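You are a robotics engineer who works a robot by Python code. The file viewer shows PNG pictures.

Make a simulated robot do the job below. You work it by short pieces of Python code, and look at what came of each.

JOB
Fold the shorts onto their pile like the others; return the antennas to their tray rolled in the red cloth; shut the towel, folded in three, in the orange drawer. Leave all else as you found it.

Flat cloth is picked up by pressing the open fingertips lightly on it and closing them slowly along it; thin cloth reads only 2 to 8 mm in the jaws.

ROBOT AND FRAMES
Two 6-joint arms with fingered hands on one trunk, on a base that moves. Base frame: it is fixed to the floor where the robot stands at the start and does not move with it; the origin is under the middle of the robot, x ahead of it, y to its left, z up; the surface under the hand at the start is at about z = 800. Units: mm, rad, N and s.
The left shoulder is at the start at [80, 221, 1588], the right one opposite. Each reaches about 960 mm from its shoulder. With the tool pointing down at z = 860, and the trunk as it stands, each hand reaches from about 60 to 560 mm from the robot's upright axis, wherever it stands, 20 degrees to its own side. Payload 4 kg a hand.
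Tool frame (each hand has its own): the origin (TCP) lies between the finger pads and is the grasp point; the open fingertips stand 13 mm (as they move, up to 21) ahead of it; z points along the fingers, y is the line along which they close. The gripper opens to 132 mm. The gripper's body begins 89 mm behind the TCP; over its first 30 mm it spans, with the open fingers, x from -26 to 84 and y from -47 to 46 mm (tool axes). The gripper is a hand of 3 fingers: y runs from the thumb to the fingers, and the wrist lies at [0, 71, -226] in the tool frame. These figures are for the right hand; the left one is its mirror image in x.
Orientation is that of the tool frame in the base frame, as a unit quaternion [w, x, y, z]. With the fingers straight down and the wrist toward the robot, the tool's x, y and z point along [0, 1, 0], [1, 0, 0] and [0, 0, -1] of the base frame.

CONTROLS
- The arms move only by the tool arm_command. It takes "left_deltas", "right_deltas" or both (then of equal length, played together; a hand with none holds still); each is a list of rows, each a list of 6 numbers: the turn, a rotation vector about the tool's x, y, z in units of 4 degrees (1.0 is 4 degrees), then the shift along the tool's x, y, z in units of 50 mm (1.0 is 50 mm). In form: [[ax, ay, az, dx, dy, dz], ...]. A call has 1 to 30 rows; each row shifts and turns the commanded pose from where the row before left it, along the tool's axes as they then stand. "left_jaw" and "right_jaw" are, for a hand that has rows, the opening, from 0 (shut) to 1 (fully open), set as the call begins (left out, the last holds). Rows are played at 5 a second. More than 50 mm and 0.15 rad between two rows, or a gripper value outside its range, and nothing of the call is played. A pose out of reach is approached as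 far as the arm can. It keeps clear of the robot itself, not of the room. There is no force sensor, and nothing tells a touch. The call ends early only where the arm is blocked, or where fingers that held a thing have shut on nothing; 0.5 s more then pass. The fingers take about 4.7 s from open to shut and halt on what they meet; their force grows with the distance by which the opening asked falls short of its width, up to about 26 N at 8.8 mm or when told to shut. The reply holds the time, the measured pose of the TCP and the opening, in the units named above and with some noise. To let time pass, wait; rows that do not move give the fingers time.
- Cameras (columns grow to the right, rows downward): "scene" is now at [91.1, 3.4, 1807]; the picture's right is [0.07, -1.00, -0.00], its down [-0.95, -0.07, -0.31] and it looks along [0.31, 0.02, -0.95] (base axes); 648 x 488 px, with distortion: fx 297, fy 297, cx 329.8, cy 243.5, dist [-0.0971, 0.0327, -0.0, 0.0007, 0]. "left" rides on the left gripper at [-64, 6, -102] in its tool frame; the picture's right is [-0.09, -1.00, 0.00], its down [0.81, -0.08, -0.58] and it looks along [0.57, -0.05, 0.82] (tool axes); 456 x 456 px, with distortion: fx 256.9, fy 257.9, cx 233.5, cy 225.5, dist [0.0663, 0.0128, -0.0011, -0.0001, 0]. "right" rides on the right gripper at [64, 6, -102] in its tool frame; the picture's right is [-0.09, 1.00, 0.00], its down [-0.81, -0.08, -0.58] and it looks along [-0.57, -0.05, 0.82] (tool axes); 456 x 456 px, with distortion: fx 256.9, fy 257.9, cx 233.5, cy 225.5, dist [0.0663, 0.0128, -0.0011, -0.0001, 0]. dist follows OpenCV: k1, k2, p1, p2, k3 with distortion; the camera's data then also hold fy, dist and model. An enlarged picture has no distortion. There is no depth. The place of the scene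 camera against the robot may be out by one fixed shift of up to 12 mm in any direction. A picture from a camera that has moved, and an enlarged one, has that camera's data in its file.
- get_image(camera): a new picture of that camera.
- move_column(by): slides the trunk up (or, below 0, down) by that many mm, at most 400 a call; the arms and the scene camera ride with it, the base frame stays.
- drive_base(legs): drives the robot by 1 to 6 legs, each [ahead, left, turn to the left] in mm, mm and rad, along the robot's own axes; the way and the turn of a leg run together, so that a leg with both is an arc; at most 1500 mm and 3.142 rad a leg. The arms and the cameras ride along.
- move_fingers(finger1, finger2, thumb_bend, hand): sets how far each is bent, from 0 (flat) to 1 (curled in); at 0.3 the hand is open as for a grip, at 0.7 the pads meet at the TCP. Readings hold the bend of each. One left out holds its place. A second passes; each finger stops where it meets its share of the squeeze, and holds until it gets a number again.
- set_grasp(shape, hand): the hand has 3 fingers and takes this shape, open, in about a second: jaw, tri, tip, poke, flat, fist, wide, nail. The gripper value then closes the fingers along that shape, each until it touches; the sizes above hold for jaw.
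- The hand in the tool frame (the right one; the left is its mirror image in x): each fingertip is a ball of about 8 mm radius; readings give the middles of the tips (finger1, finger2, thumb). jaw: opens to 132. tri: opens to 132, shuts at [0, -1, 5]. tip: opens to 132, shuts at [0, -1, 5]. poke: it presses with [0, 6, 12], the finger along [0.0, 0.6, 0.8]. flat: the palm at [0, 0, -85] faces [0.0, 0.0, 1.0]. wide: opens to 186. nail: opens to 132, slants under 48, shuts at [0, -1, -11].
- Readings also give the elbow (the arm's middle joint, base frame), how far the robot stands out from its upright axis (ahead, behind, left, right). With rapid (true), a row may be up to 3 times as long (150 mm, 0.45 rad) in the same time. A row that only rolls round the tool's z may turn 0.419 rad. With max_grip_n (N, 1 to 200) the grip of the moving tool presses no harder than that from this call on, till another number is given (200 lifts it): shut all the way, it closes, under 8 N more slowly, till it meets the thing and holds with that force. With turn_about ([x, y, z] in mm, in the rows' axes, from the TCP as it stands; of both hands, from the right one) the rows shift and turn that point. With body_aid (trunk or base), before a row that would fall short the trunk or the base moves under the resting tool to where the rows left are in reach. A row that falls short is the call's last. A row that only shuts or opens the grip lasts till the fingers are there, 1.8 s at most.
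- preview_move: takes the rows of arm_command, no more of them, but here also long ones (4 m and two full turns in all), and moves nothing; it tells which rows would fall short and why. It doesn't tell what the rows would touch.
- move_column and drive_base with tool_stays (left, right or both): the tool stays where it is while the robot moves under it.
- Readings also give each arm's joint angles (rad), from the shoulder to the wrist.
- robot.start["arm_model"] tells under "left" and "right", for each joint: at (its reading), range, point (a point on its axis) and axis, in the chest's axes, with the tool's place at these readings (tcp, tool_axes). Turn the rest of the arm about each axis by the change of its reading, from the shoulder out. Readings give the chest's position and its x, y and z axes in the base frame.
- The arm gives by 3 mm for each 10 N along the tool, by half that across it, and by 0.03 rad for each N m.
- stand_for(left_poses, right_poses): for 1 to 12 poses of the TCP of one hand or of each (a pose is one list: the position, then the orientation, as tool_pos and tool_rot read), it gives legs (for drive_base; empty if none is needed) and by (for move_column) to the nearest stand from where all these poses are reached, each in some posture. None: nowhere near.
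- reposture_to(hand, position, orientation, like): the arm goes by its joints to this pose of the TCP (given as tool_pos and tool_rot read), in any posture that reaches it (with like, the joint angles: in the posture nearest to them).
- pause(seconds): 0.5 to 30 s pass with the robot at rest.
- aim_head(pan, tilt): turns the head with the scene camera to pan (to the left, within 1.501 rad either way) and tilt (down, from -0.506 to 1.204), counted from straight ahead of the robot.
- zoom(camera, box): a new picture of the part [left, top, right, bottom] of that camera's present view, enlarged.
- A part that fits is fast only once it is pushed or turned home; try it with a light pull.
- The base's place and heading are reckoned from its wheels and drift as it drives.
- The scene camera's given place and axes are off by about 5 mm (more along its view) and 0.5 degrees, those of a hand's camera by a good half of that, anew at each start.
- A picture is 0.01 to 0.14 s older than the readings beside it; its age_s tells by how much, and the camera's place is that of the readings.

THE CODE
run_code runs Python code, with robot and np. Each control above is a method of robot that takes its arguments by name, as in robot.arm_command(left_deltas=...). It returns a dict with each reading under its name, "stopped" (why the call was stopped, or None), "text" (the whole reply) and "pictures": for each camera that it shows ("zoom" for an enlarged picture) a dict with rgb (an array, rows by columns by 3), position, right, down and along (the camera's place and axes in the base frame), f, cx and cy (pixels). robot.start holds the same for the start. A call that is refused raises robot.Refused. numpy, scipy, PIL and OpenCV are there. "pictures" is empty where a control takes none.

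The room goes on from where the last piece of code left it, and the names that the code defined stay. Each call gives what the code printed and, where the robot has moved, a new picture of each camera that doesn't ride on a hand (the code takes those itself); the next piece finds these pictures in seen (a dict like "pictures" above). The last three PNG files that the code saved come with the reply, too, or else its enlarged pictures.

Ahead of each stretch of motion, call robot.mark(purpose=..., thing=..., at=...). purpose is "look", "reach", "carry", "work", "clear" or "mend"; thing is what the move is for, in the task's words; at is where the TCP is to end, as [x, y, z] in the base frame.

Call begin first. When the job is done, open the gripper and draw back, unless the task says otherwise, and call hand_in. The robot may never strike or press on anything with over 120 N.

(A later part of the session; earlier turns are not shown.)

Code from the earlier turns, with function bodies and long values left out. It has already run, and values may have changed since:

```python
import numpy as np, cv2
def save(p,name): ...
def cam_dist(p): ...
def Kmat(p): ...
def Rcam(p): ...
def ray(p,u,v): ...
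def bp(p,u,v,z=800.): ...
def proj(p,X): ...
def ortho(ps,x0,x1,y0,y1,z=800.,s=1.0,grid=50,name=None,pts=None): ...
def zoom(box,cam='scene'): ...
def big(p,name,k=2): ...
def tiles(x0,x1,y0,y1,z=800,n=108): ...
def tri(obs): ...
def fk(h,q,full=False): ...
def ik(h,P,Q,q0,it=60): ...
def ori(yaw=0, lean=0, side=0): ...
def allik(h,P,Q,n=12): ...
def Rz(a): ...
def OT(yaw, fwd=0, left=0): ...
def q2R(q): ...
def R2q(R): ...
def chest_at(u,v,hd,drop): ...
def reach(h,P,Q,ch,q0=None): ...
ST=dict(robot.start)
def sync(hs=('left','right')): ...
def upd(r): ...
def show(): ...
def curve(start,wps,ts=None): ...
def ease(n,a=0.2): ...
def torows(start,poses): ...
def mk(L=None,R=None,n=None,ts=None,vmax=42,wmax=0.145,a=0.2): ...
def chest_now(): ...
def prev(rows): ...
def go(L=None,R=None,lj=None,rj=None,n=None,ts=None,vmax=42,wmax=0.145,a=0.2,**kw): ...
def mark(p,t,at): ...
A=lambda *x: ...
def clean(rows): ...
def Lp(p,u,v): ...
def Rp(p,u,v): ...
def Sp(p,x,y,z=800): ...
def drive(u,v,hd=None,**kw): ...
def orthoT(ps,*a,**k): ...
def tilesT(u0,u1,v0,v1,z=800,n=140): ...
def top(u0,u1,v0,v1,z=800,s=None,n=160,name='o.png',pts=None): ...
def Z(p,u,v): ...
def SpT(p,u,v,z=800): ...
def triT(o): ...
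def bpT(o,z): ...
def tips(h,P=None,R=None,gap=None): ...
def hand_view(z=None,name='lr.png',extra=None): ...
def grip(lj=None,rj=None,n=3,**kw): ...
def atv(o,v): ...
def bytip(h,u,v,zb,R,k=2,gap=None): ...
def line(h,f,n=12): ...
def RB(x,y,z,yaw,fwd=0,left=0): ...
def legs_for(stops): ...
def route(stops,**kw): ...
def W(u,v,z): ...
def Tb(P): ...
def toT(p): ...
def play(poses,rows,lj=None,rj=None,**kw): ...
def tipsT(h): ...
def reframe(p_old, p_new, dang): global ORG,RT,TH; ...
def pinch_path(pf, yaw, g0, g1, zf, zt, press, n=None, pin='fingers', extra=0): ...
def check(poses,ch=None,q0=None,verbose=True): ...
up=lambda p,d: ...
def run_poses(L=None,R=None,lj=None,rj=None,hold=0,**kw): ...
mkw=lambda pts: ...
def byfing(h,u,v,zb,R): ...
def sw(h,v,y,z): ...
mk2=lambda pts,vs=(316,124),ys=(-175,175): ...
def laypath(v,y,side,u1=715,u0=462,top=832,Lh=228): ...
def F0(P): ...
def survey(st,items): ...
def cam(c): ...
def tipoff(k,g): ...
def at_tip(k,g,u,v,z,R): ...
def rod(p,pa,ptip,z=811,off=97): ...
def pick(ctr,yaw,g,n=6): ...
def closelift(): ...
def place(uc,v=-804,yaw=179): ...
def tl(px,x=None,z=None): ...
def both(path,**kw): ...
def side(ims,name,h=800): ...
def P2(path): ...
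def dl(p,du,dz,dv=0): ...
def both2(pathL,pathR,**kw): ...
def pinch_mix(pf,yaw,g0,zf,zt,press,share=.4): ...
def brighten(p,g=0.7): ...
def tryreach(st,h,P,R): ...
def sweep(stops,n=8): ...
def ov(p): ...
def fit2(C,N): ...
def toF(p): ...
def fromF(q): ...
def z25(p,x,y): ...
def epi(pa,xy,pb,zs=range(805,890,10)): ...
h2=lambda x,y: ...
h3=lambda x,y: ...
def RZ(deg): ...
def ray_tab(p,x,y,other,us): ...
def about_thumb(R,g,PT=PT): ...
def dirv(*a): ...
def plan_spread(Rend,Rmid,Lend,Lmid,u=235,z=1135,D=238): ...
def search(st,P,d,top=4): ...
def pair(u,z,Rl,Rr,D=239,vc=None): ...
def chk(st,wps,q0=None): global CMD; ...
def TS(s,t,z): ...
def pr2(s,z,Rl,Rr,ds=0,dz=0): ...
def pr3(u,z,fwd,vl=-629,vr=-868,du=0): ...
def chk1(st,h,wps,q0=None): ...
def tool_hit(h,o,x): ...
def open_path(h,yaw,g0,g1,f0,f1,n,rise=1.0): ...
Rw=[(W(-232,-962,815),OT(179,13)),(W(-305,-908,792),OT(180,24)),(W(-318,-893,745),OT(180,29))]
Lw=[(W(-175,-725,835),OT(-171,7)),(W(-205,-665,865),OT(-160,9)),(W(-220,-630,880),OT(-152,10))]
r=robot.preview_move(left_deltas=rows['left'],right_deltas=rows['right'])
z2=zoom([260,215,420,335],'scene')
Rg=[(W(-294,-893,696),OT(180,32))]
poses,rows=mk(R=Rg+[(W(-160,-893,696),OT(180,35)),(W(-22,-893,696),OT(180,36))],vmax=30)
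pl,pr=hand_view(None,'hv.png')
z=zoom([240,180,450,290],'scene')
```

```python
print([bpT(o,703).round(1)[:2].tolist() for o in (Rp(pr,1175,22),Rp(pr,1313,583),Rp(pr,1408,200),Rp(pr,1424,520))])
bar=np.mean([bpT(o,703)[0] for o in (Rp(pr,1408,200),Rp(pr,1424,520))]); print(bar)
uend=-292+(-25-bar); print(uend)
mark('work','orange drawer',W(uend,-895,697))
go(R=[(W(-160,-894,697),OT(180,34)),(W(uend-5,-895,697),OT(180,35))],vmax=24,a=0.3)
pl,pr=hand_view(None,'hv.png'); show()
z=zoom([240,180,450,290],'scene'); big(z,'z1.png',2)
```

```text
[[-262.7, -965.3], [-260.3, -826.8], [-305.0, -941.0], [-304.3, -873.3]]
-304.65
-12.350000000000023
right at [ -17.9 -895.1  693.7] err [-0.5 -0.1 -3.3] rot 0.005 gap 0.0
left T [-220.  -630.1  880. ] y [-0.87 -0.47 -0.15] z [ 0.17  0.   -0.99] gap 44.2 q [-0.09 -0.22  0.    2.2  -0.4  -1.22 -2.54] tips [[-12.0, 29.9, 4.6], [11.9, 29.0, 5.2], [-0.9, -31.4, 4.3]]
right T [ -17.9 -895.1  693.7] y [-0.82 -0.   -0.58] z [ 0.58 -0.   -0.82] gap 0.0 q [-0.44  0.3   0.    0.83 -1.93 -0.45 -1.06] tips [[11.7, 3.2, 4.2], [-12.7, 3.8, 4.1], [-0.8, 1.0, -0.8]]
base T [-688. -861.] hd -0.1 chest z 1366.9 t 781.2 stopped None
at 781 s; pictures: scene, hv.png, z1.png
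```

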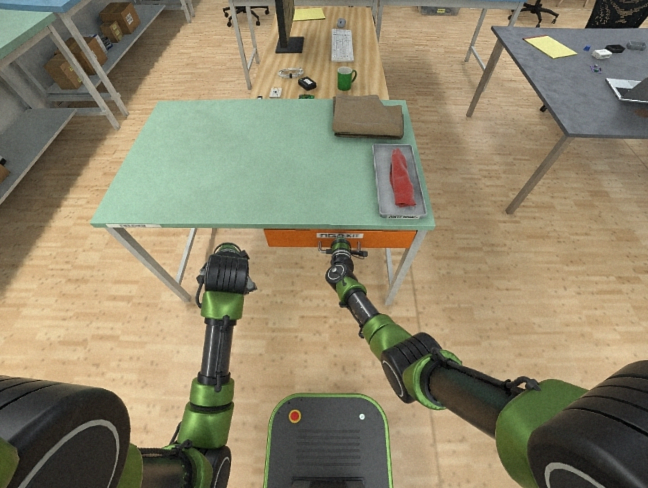

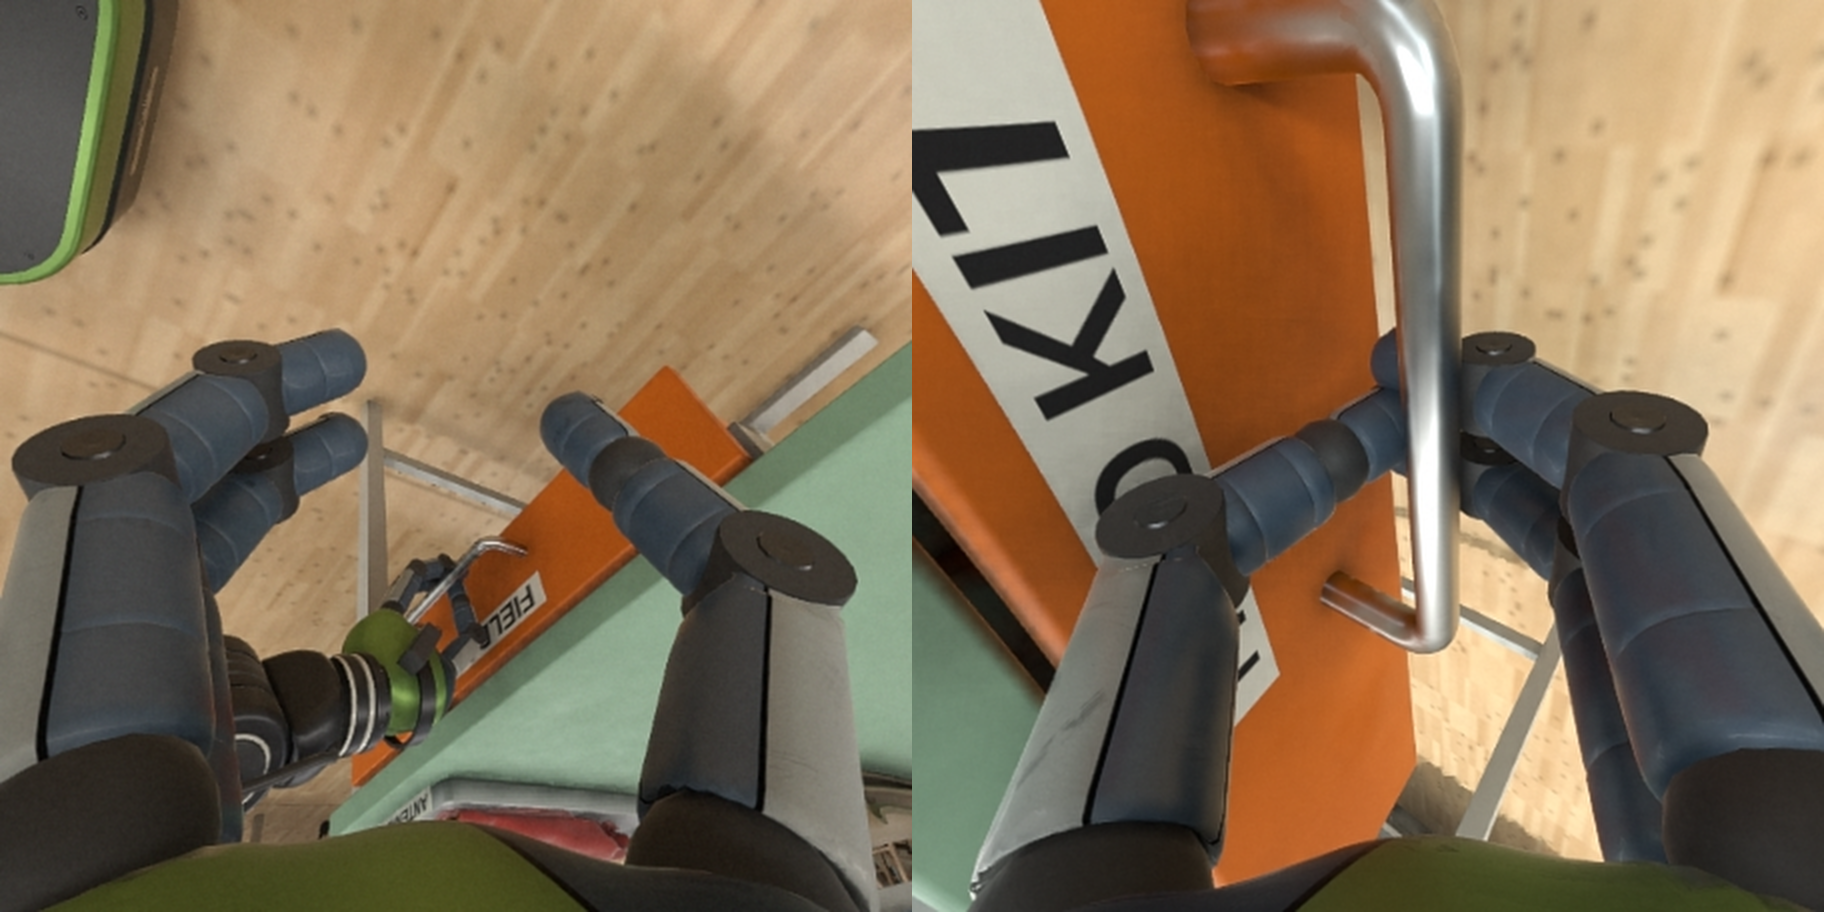

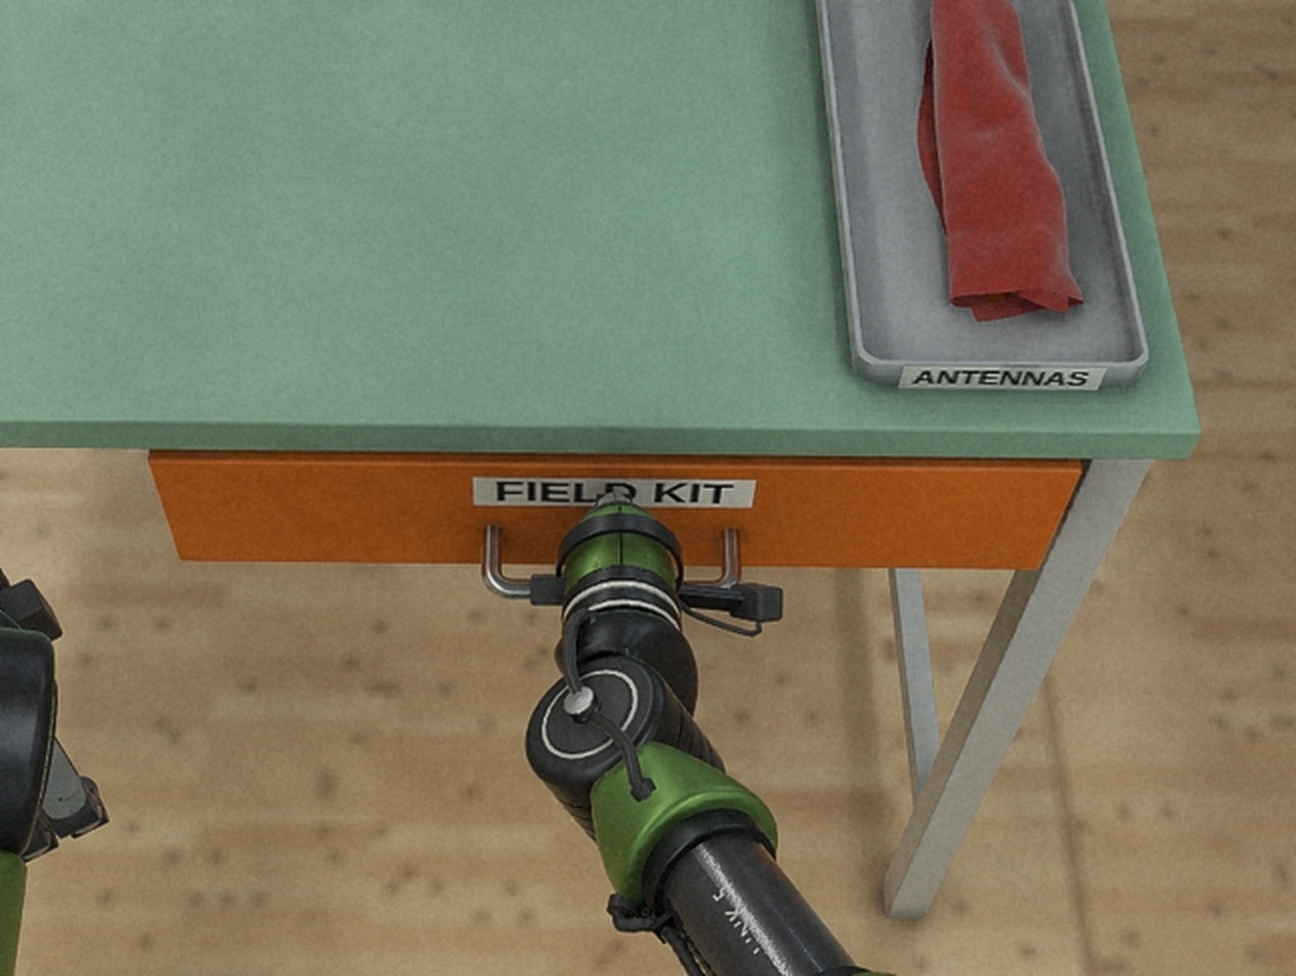

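```python
def barpos(pr):
    im=pr['rgb'].astype(int); out=[]
    for y in (100,140):
        row=im[y]; x=np.arange(len(row)); org=(row[:,0]-row[:,2]>60)&(row[:,0]>1.5*row[:,1])
        out.append(bpT((pr,float(x[org&(x<260)].max()),y),640)[0])
    return np.round(out,1)
print([bpT(o,703).round(1)[:2].tolist() for o in (Rp(pr,1192,22),Rp(pr,1322,588),Rp(pr,1425,200),Rp(pr,1434,520))],barpos(pr))
a0=zoom([300,160,400,260],'left')
go(R=[(W(-6,-895,696),OT(180,35))],n=4)
pl,pr=hand_view(None,'hv.png'); print(barpos(pr)); show()
a1=zoom([300,160,400,260],'left'); side([a0,a1],'z1.png',700)
```

```text
[[8.9, -966.7], [10.8, -827.2], [-34.0, -942.8], [-33.3, -877.2]] [16.  16.6]
right at [  -7.8 -895.   693.6] err [-1.8 -0.  -2.4] rot 0.007 gap 0.0
[23.8 34.4]
left T [-220.5 -630.2  880.3] y [-0.87 -0.47 -0.15] z [ 0.17 -0.   -0.99] gap 44.2 q [-0.09 -0.22  0.    2.2  -0.4  -1.21 -2.54] tips [[-12.0, 29.9, 4.6], [11.9, 29.0, 5.2], [-0.9, -31.4, 4.3]]
right T [  -7.8 -895.   693.6] y [-0.82 -0.   -0.58] z [ 0.58 -0.   -0.82] gap 0.0 q [-0.42  0.34  0.    0.76 -1.99 -0.45 -1.  ] tips [[11.7, 3.2, 4.2], [-12.7, 3.8, 4.1], [0.2, 2.0, -1.8]]
base T [-688. -861.] hd -0.1 chest z 1367.0 t 782.2 stopped None
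at 782 s; pictures: scene, hv.png, z1.png
```

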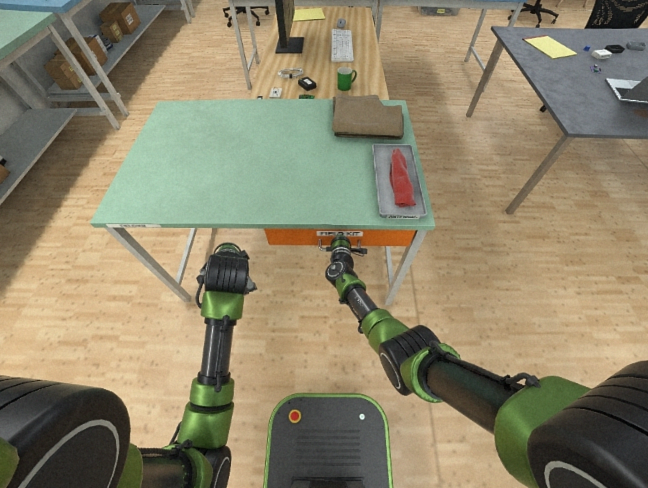

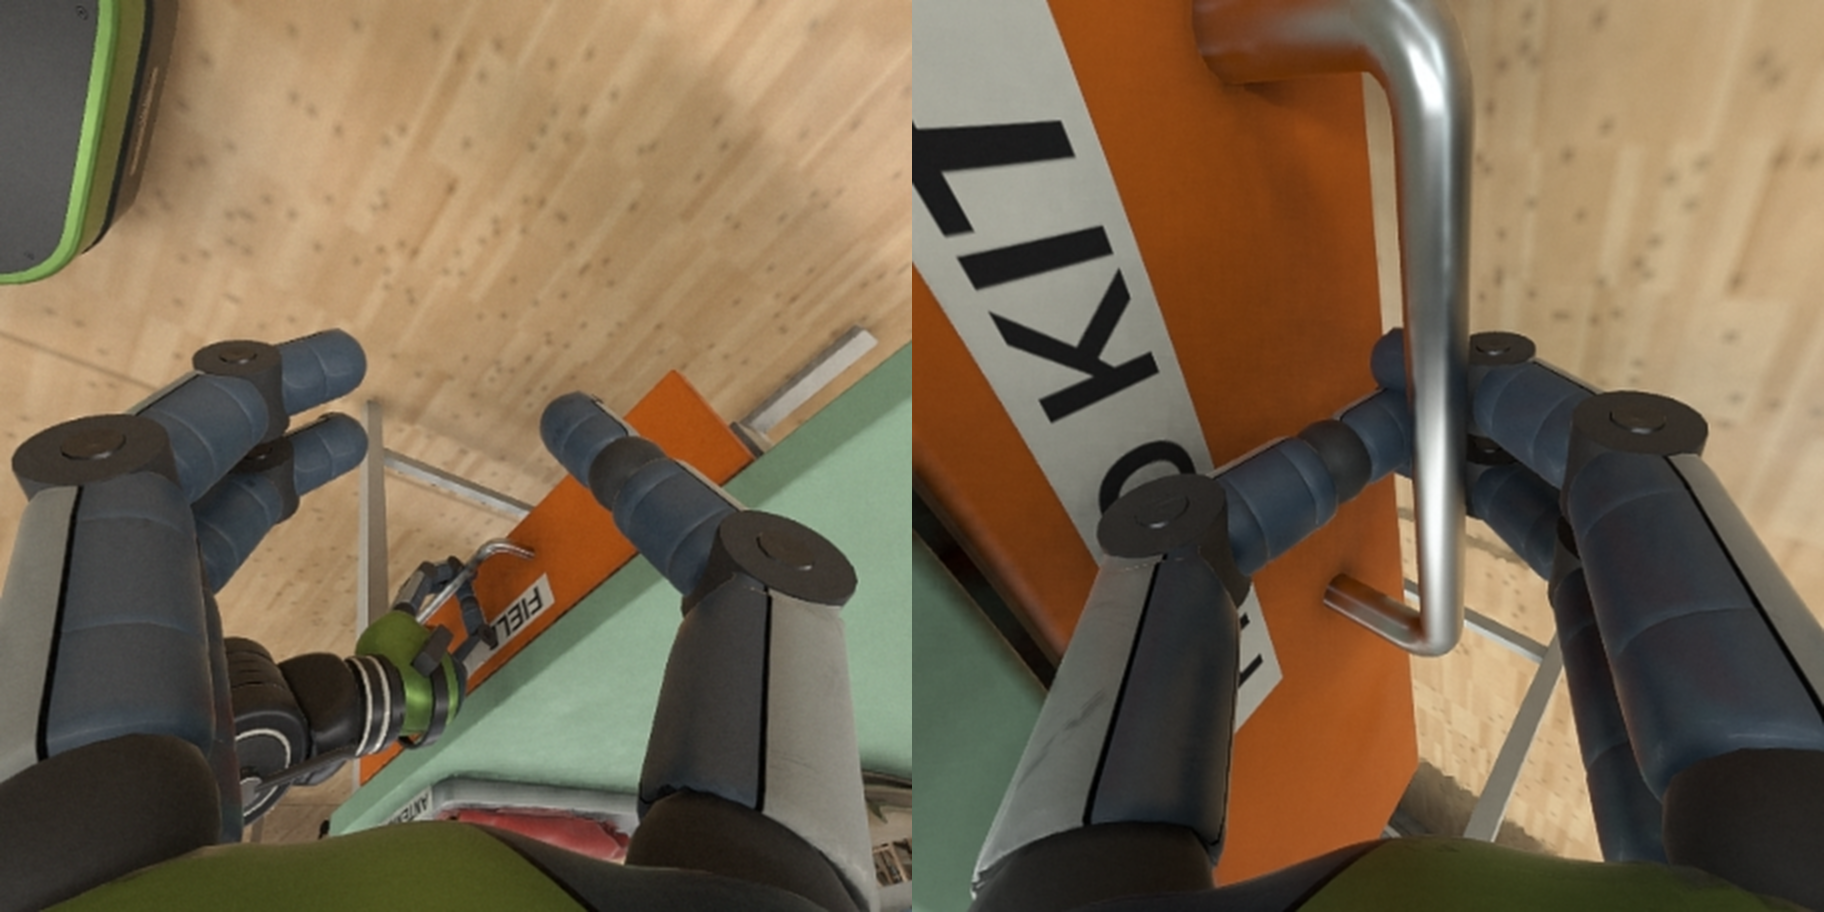

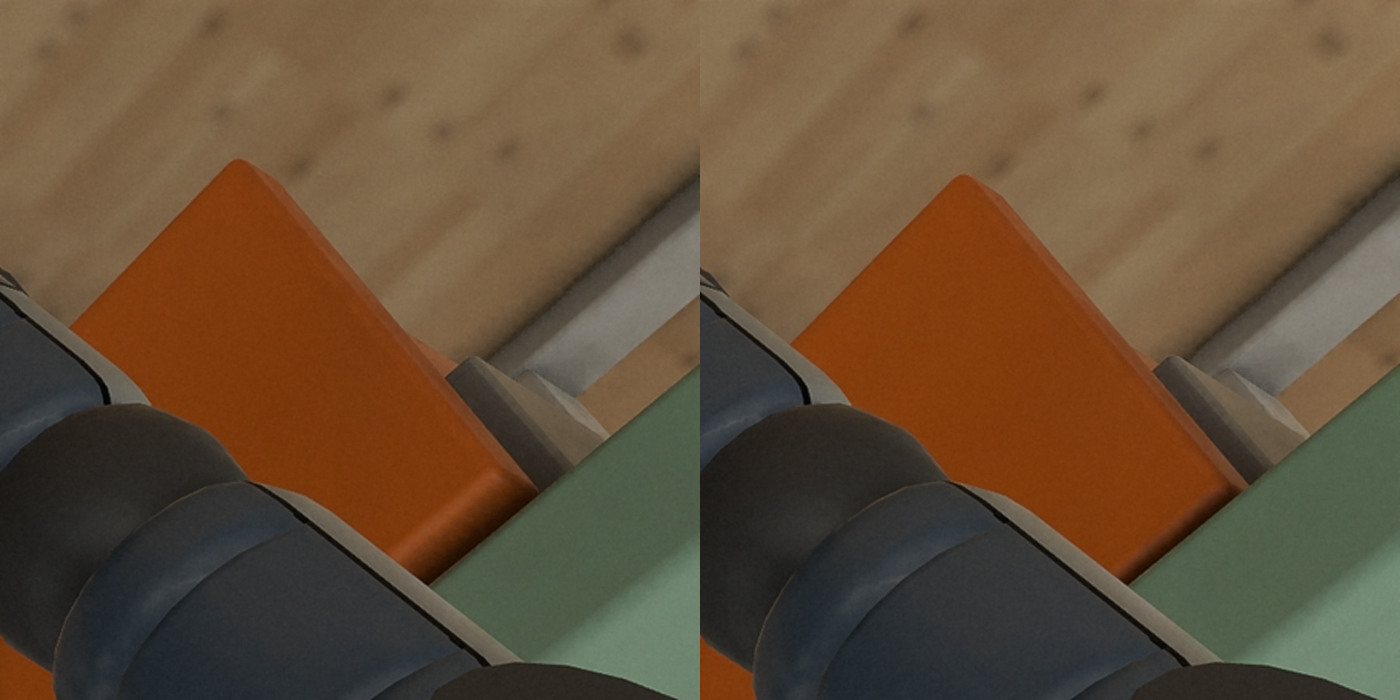

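```python
go(R=[(W(-3.5,-895,696),OT(180,35))],n=2)
a2=zoom([300,160,400,260],'left')
def corner(a):
    im=a['rgb'].astype(float); m=(im[...,0]>1.7*im[...,1])&(im[...,0]>70)
    m=cv2.morphologyEx(m.astype(np.uint8),cv2.MORPH_OPEN,np.ones((5,5)))
    ys,xs=np.nonzero(m); y=ys.min(); x=xs[ys<=y+2].mean(); return bpT((a,x,y),645).round(1)
print([corner(a) for a in (a0,a1,a2)])
side([a1,a2],'z1.png',700)
```

```text
right at [  -6.4 -895.   693.6] err [-2.9  0.  -2.4] rot 0.007 gap 0.0
[array([  20.3, -641.8,  645. ]), array([  29. , -642.1,  645. ]), array([  29.2, -642.1,  645. ])]
at 783 s; pictures: scene, z1.png
```

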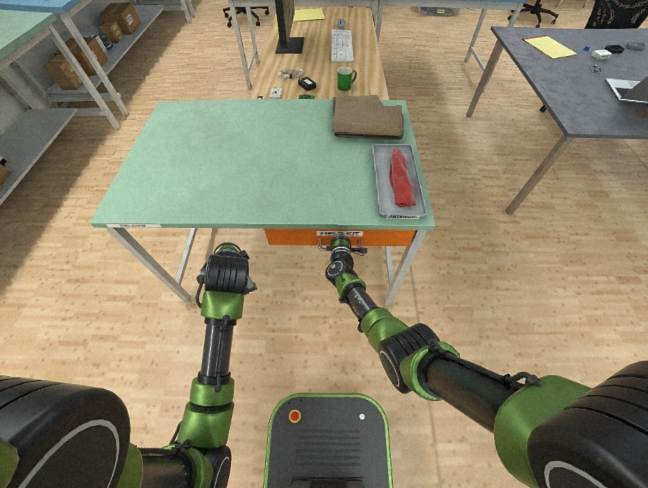

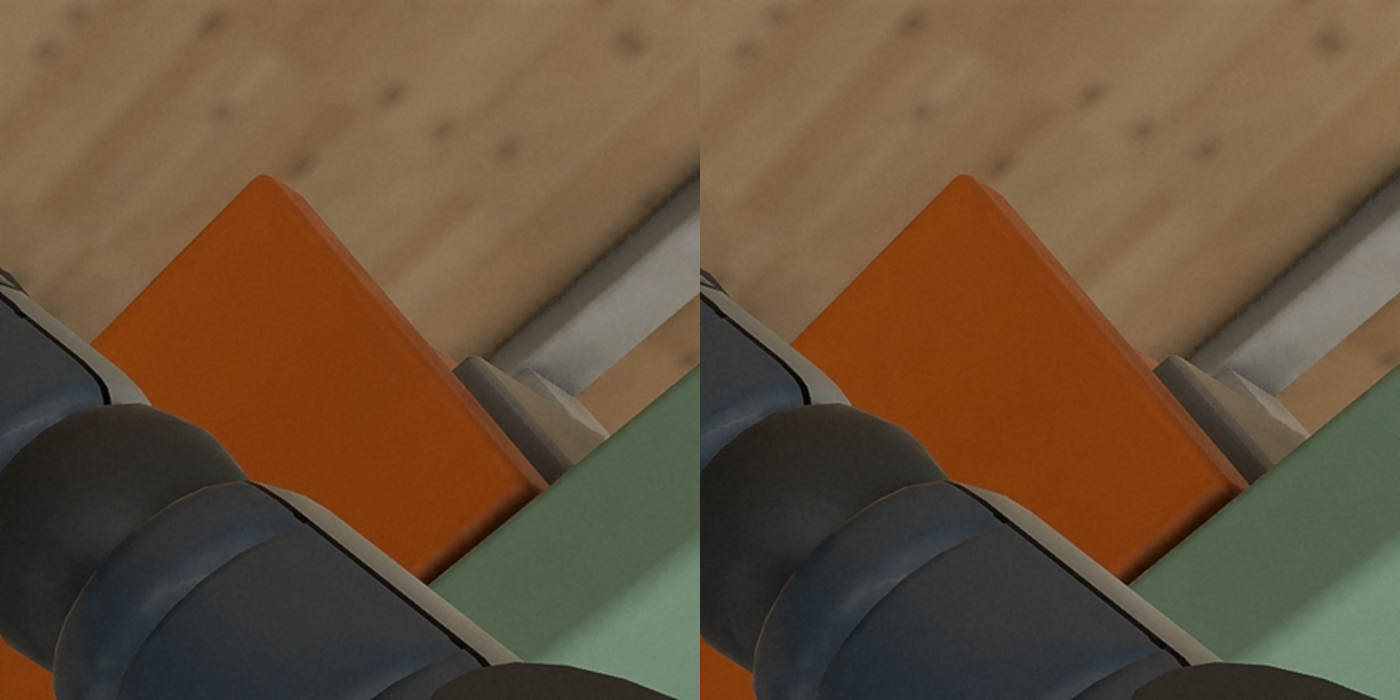

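```python
mark('clear','orange drawer',W(-200,-1010,850))
R35=OT(180,35)
run_poses(R=[(W(u,-895,z),R35) for u,z in [(-5.5,696),(-7.5,696),(-8.5,696),(-9.5,696),(-11,696.3),(-13.5,697),(-16.5,698),(-19.5,699)]],rj=30)
print(tipsT('right').round(0),ST['right_tool_pos'])
pr=cam('right'); big(pr,'z1.png',2)
print(corner(zoom([300,160,400,260],'left')))
if ST['right_finger_gap']>24:
    Rw=[(W(-46,-895,735),R35),(W(-110,-935,795),OT(176,26)),(W(-200,-1030,860),OT(165,15))]
    poses,rows=mk(R=Rw,vmax=28); check(poses)
    print([Tb(p[0]).round(0).tolist() for p in poses['right']])
```

```text
right at [ -18.8 -894.7  702.2] err [0.7 0.3 3.2] rot 0.007 gap 32.5
[[ -35. -906.  685.]
 [ -35. -884.  684.]
 [   7. -895.  714.]] [350.1, -93.8, 702.2]
[  29.1 -642.1  645. ]
right n 13 maxerr 0.1 bad [] margins [1.41 0.93 0.47 1.07 0.99 0.44] step 0.26 min|j6| 0.43 joint-table 218 end [-0.23 -0.22  0.    2.1  -0.42 -1.01 -2.56]
[[-25.0, -894.0, 707.0], [-36.0, -893.0, 722.0], [-51.0, -897.0, 741.0], [-68.0, -905.0, 759.0], [-86.0, -917.0, 775.0], [-103.0, -930.0, 789.0], [-120.0, -943.0, 803.0], [-136.0, -957.0, 816.0], [-152.0, -973.0, 828.0], [-168.0, -990.0, 840.0], [-184.0, -1009.0, 850.0], [-195.0, -1023.0, 857.0], [-200.0, -1030.0, 860.0]]
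at 785 s; pictures: scene, z1.png
```

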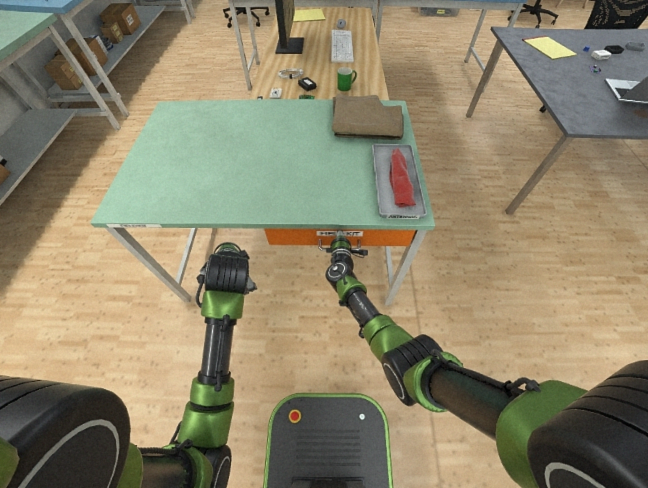

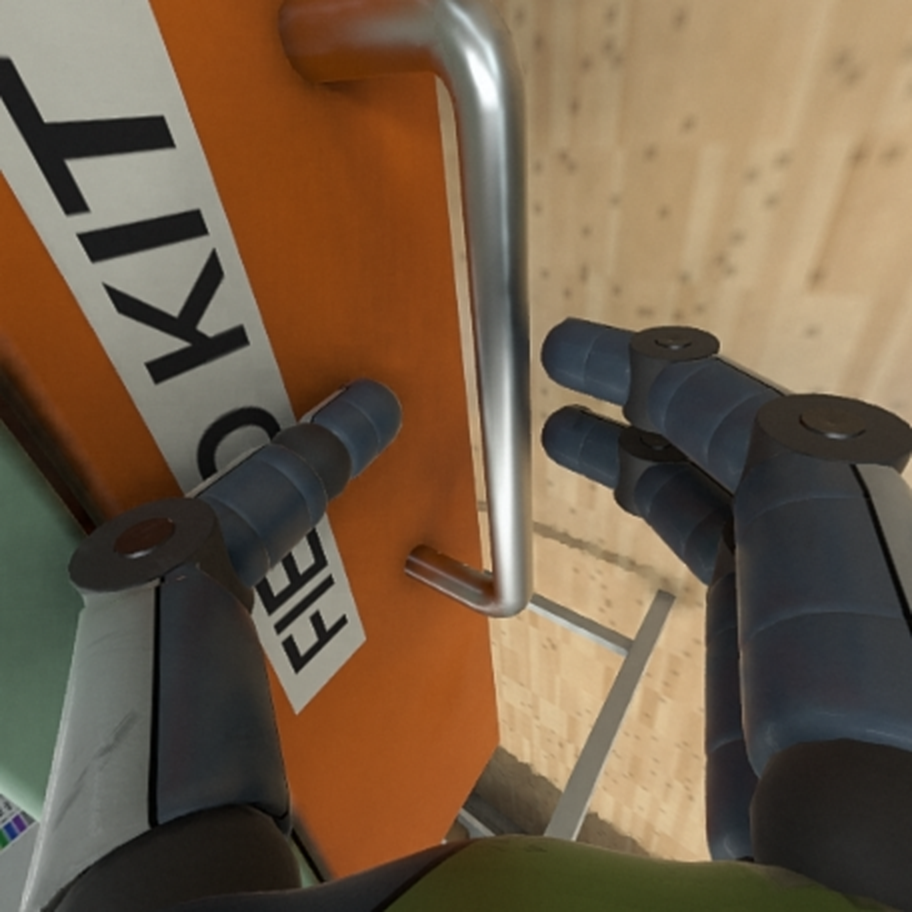

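```python
Rw=[(W(-49,-895,731),R35),(W(-112,-935,795),OT(176,26)),(W(-210,-1040,865),OT(163,14))]
mark('clear','orange drawer',Rw[-1][0])
go(R=Rw,vmax=28)
print(corner(zoom([300,160,400,260],'left'))); show()
z=zoom([240,80,460,260],'scene'); big(z,'z1.png',2)
z=zoom([320,85,420,150],'scene'); big(z,'z2.png',2)
z=zoom([345,135,455,225],'scene'); big(z,'z3.png',2)
```

```text
right at [ -210.5 -1039.9   865.4] err [-0.5  0.1  0.4] rot 0.007 gap 29.4
[  29.2 -642.   645. ]
left T [-220.5 -630.1  880.6] y [-0.87 -0.47 -0.15] z [ 0.17  0.   -0.99] gap 44.2 q [-0.09 -0.22  0.    2.19 -0.4  -1.21 -2.54] tips [[-12.0, 29.9, 4.6], [11.9, 29.0, 5.2], [-0.9, -31.4, 4.3]]
right T [ -210.5 -1039.9   865.4] y [-0.93  0.3  -0.24] z [ 0.25 -0.   -0.97] gap 29.4 q [-0.22 -0.25  0.    2.14 -0.42 -1.05 -2.55] tips [[11.8, 23.1, 4.6], [-11.0, 23.2, 5.2], [0.3, -24.1, 3.6]]
base T [-688. -861.] hd -0.1 chest z 1367.0 t 788.4 stopped None
at 788 s; pictures: scene, z1.png, z2.png, z3.png
```

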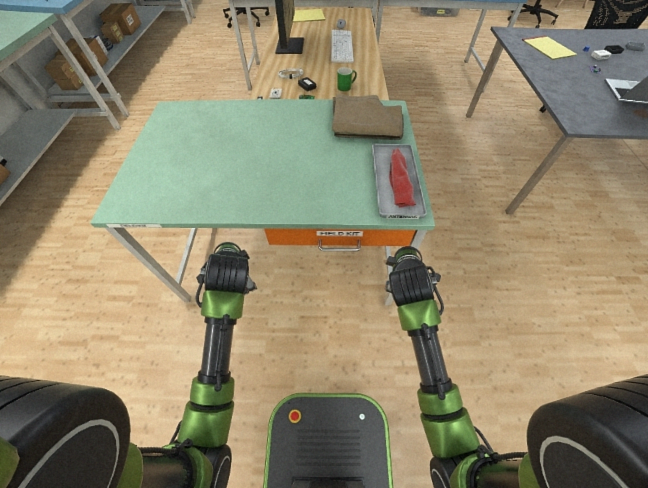

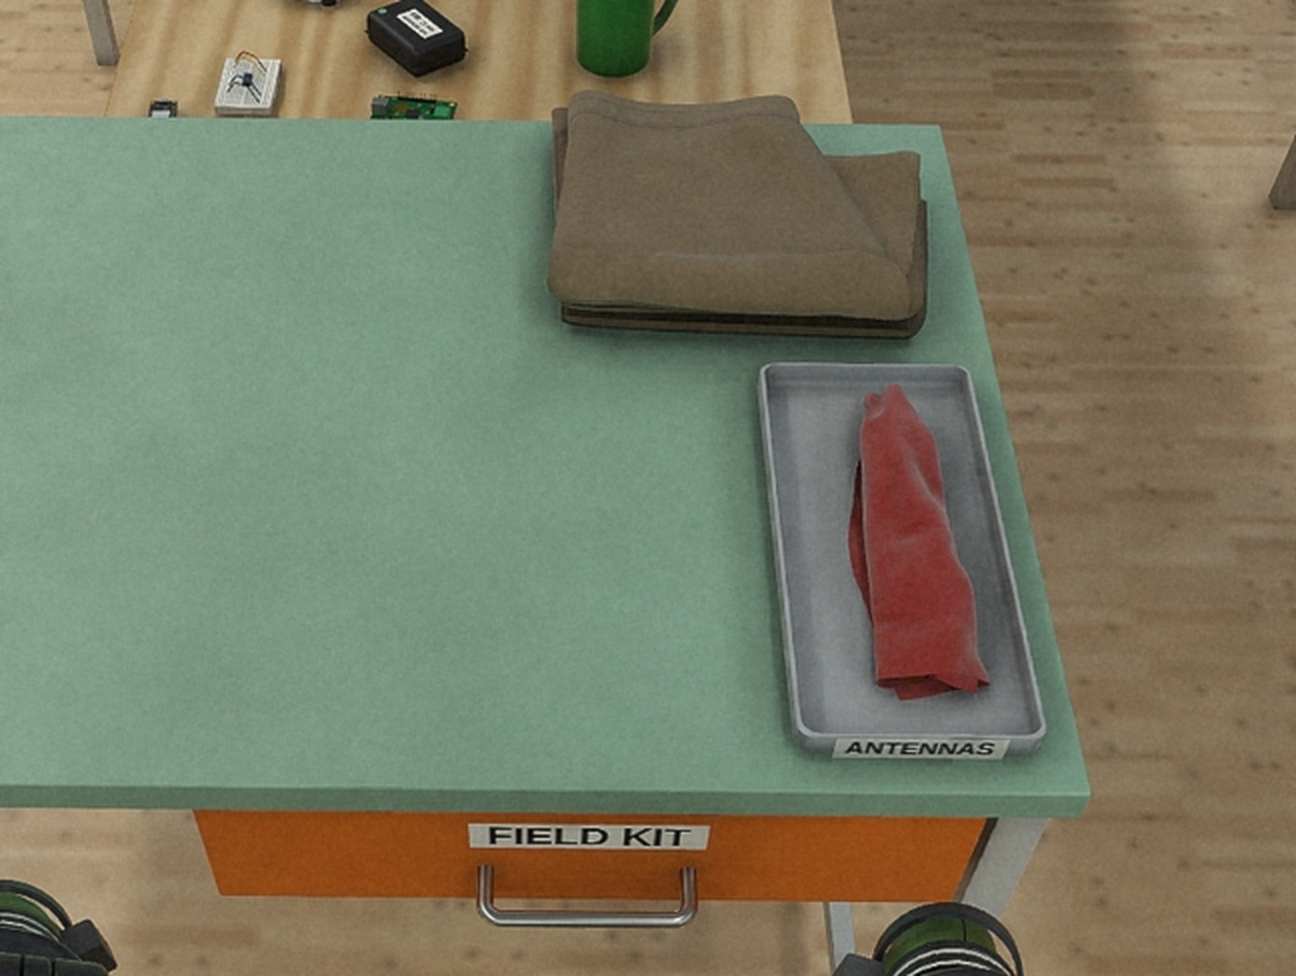

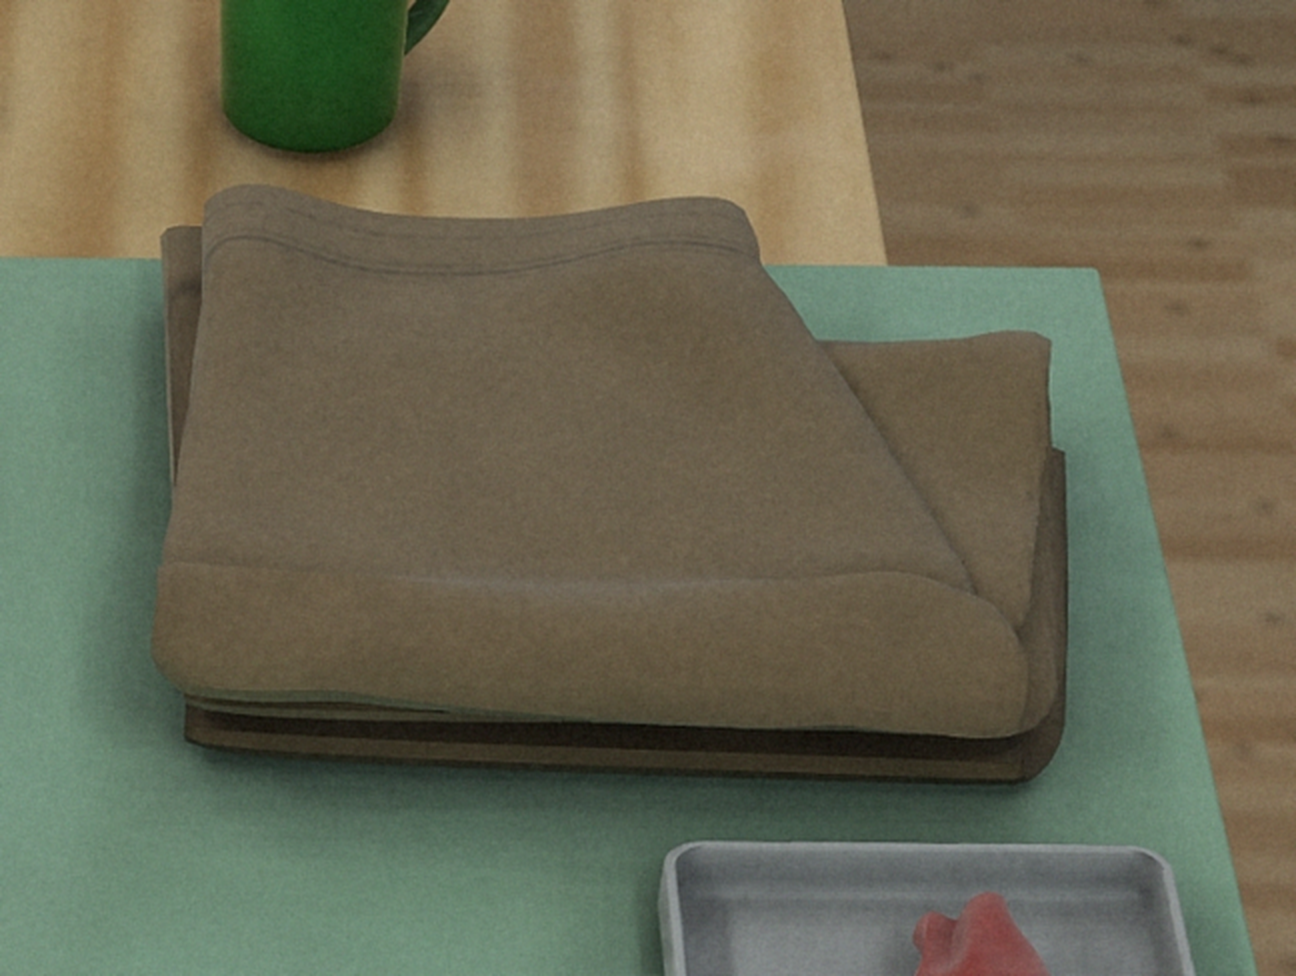

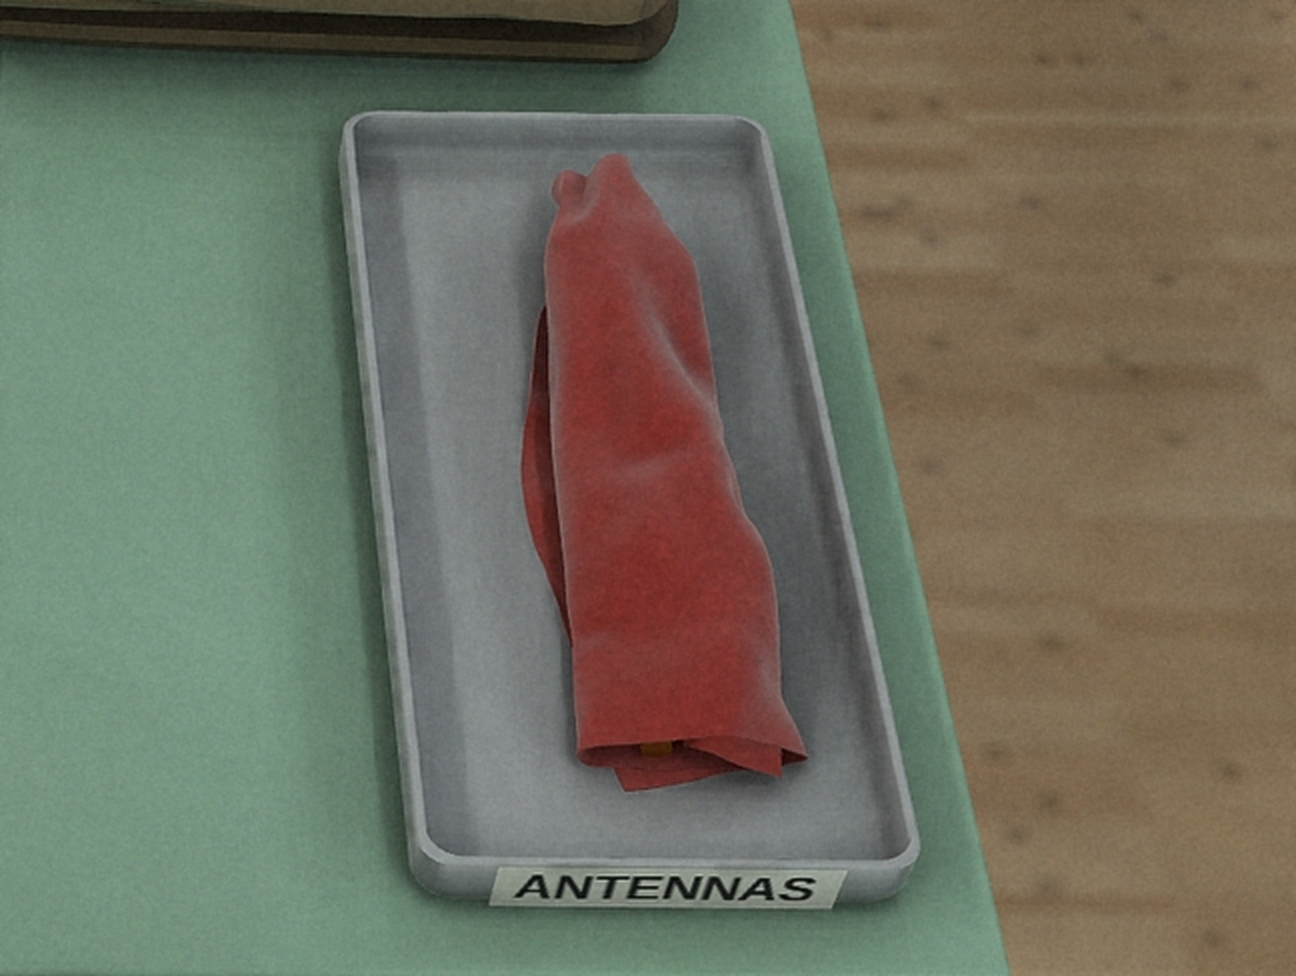

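Request:
hand_in()

```text
Handed in.
```

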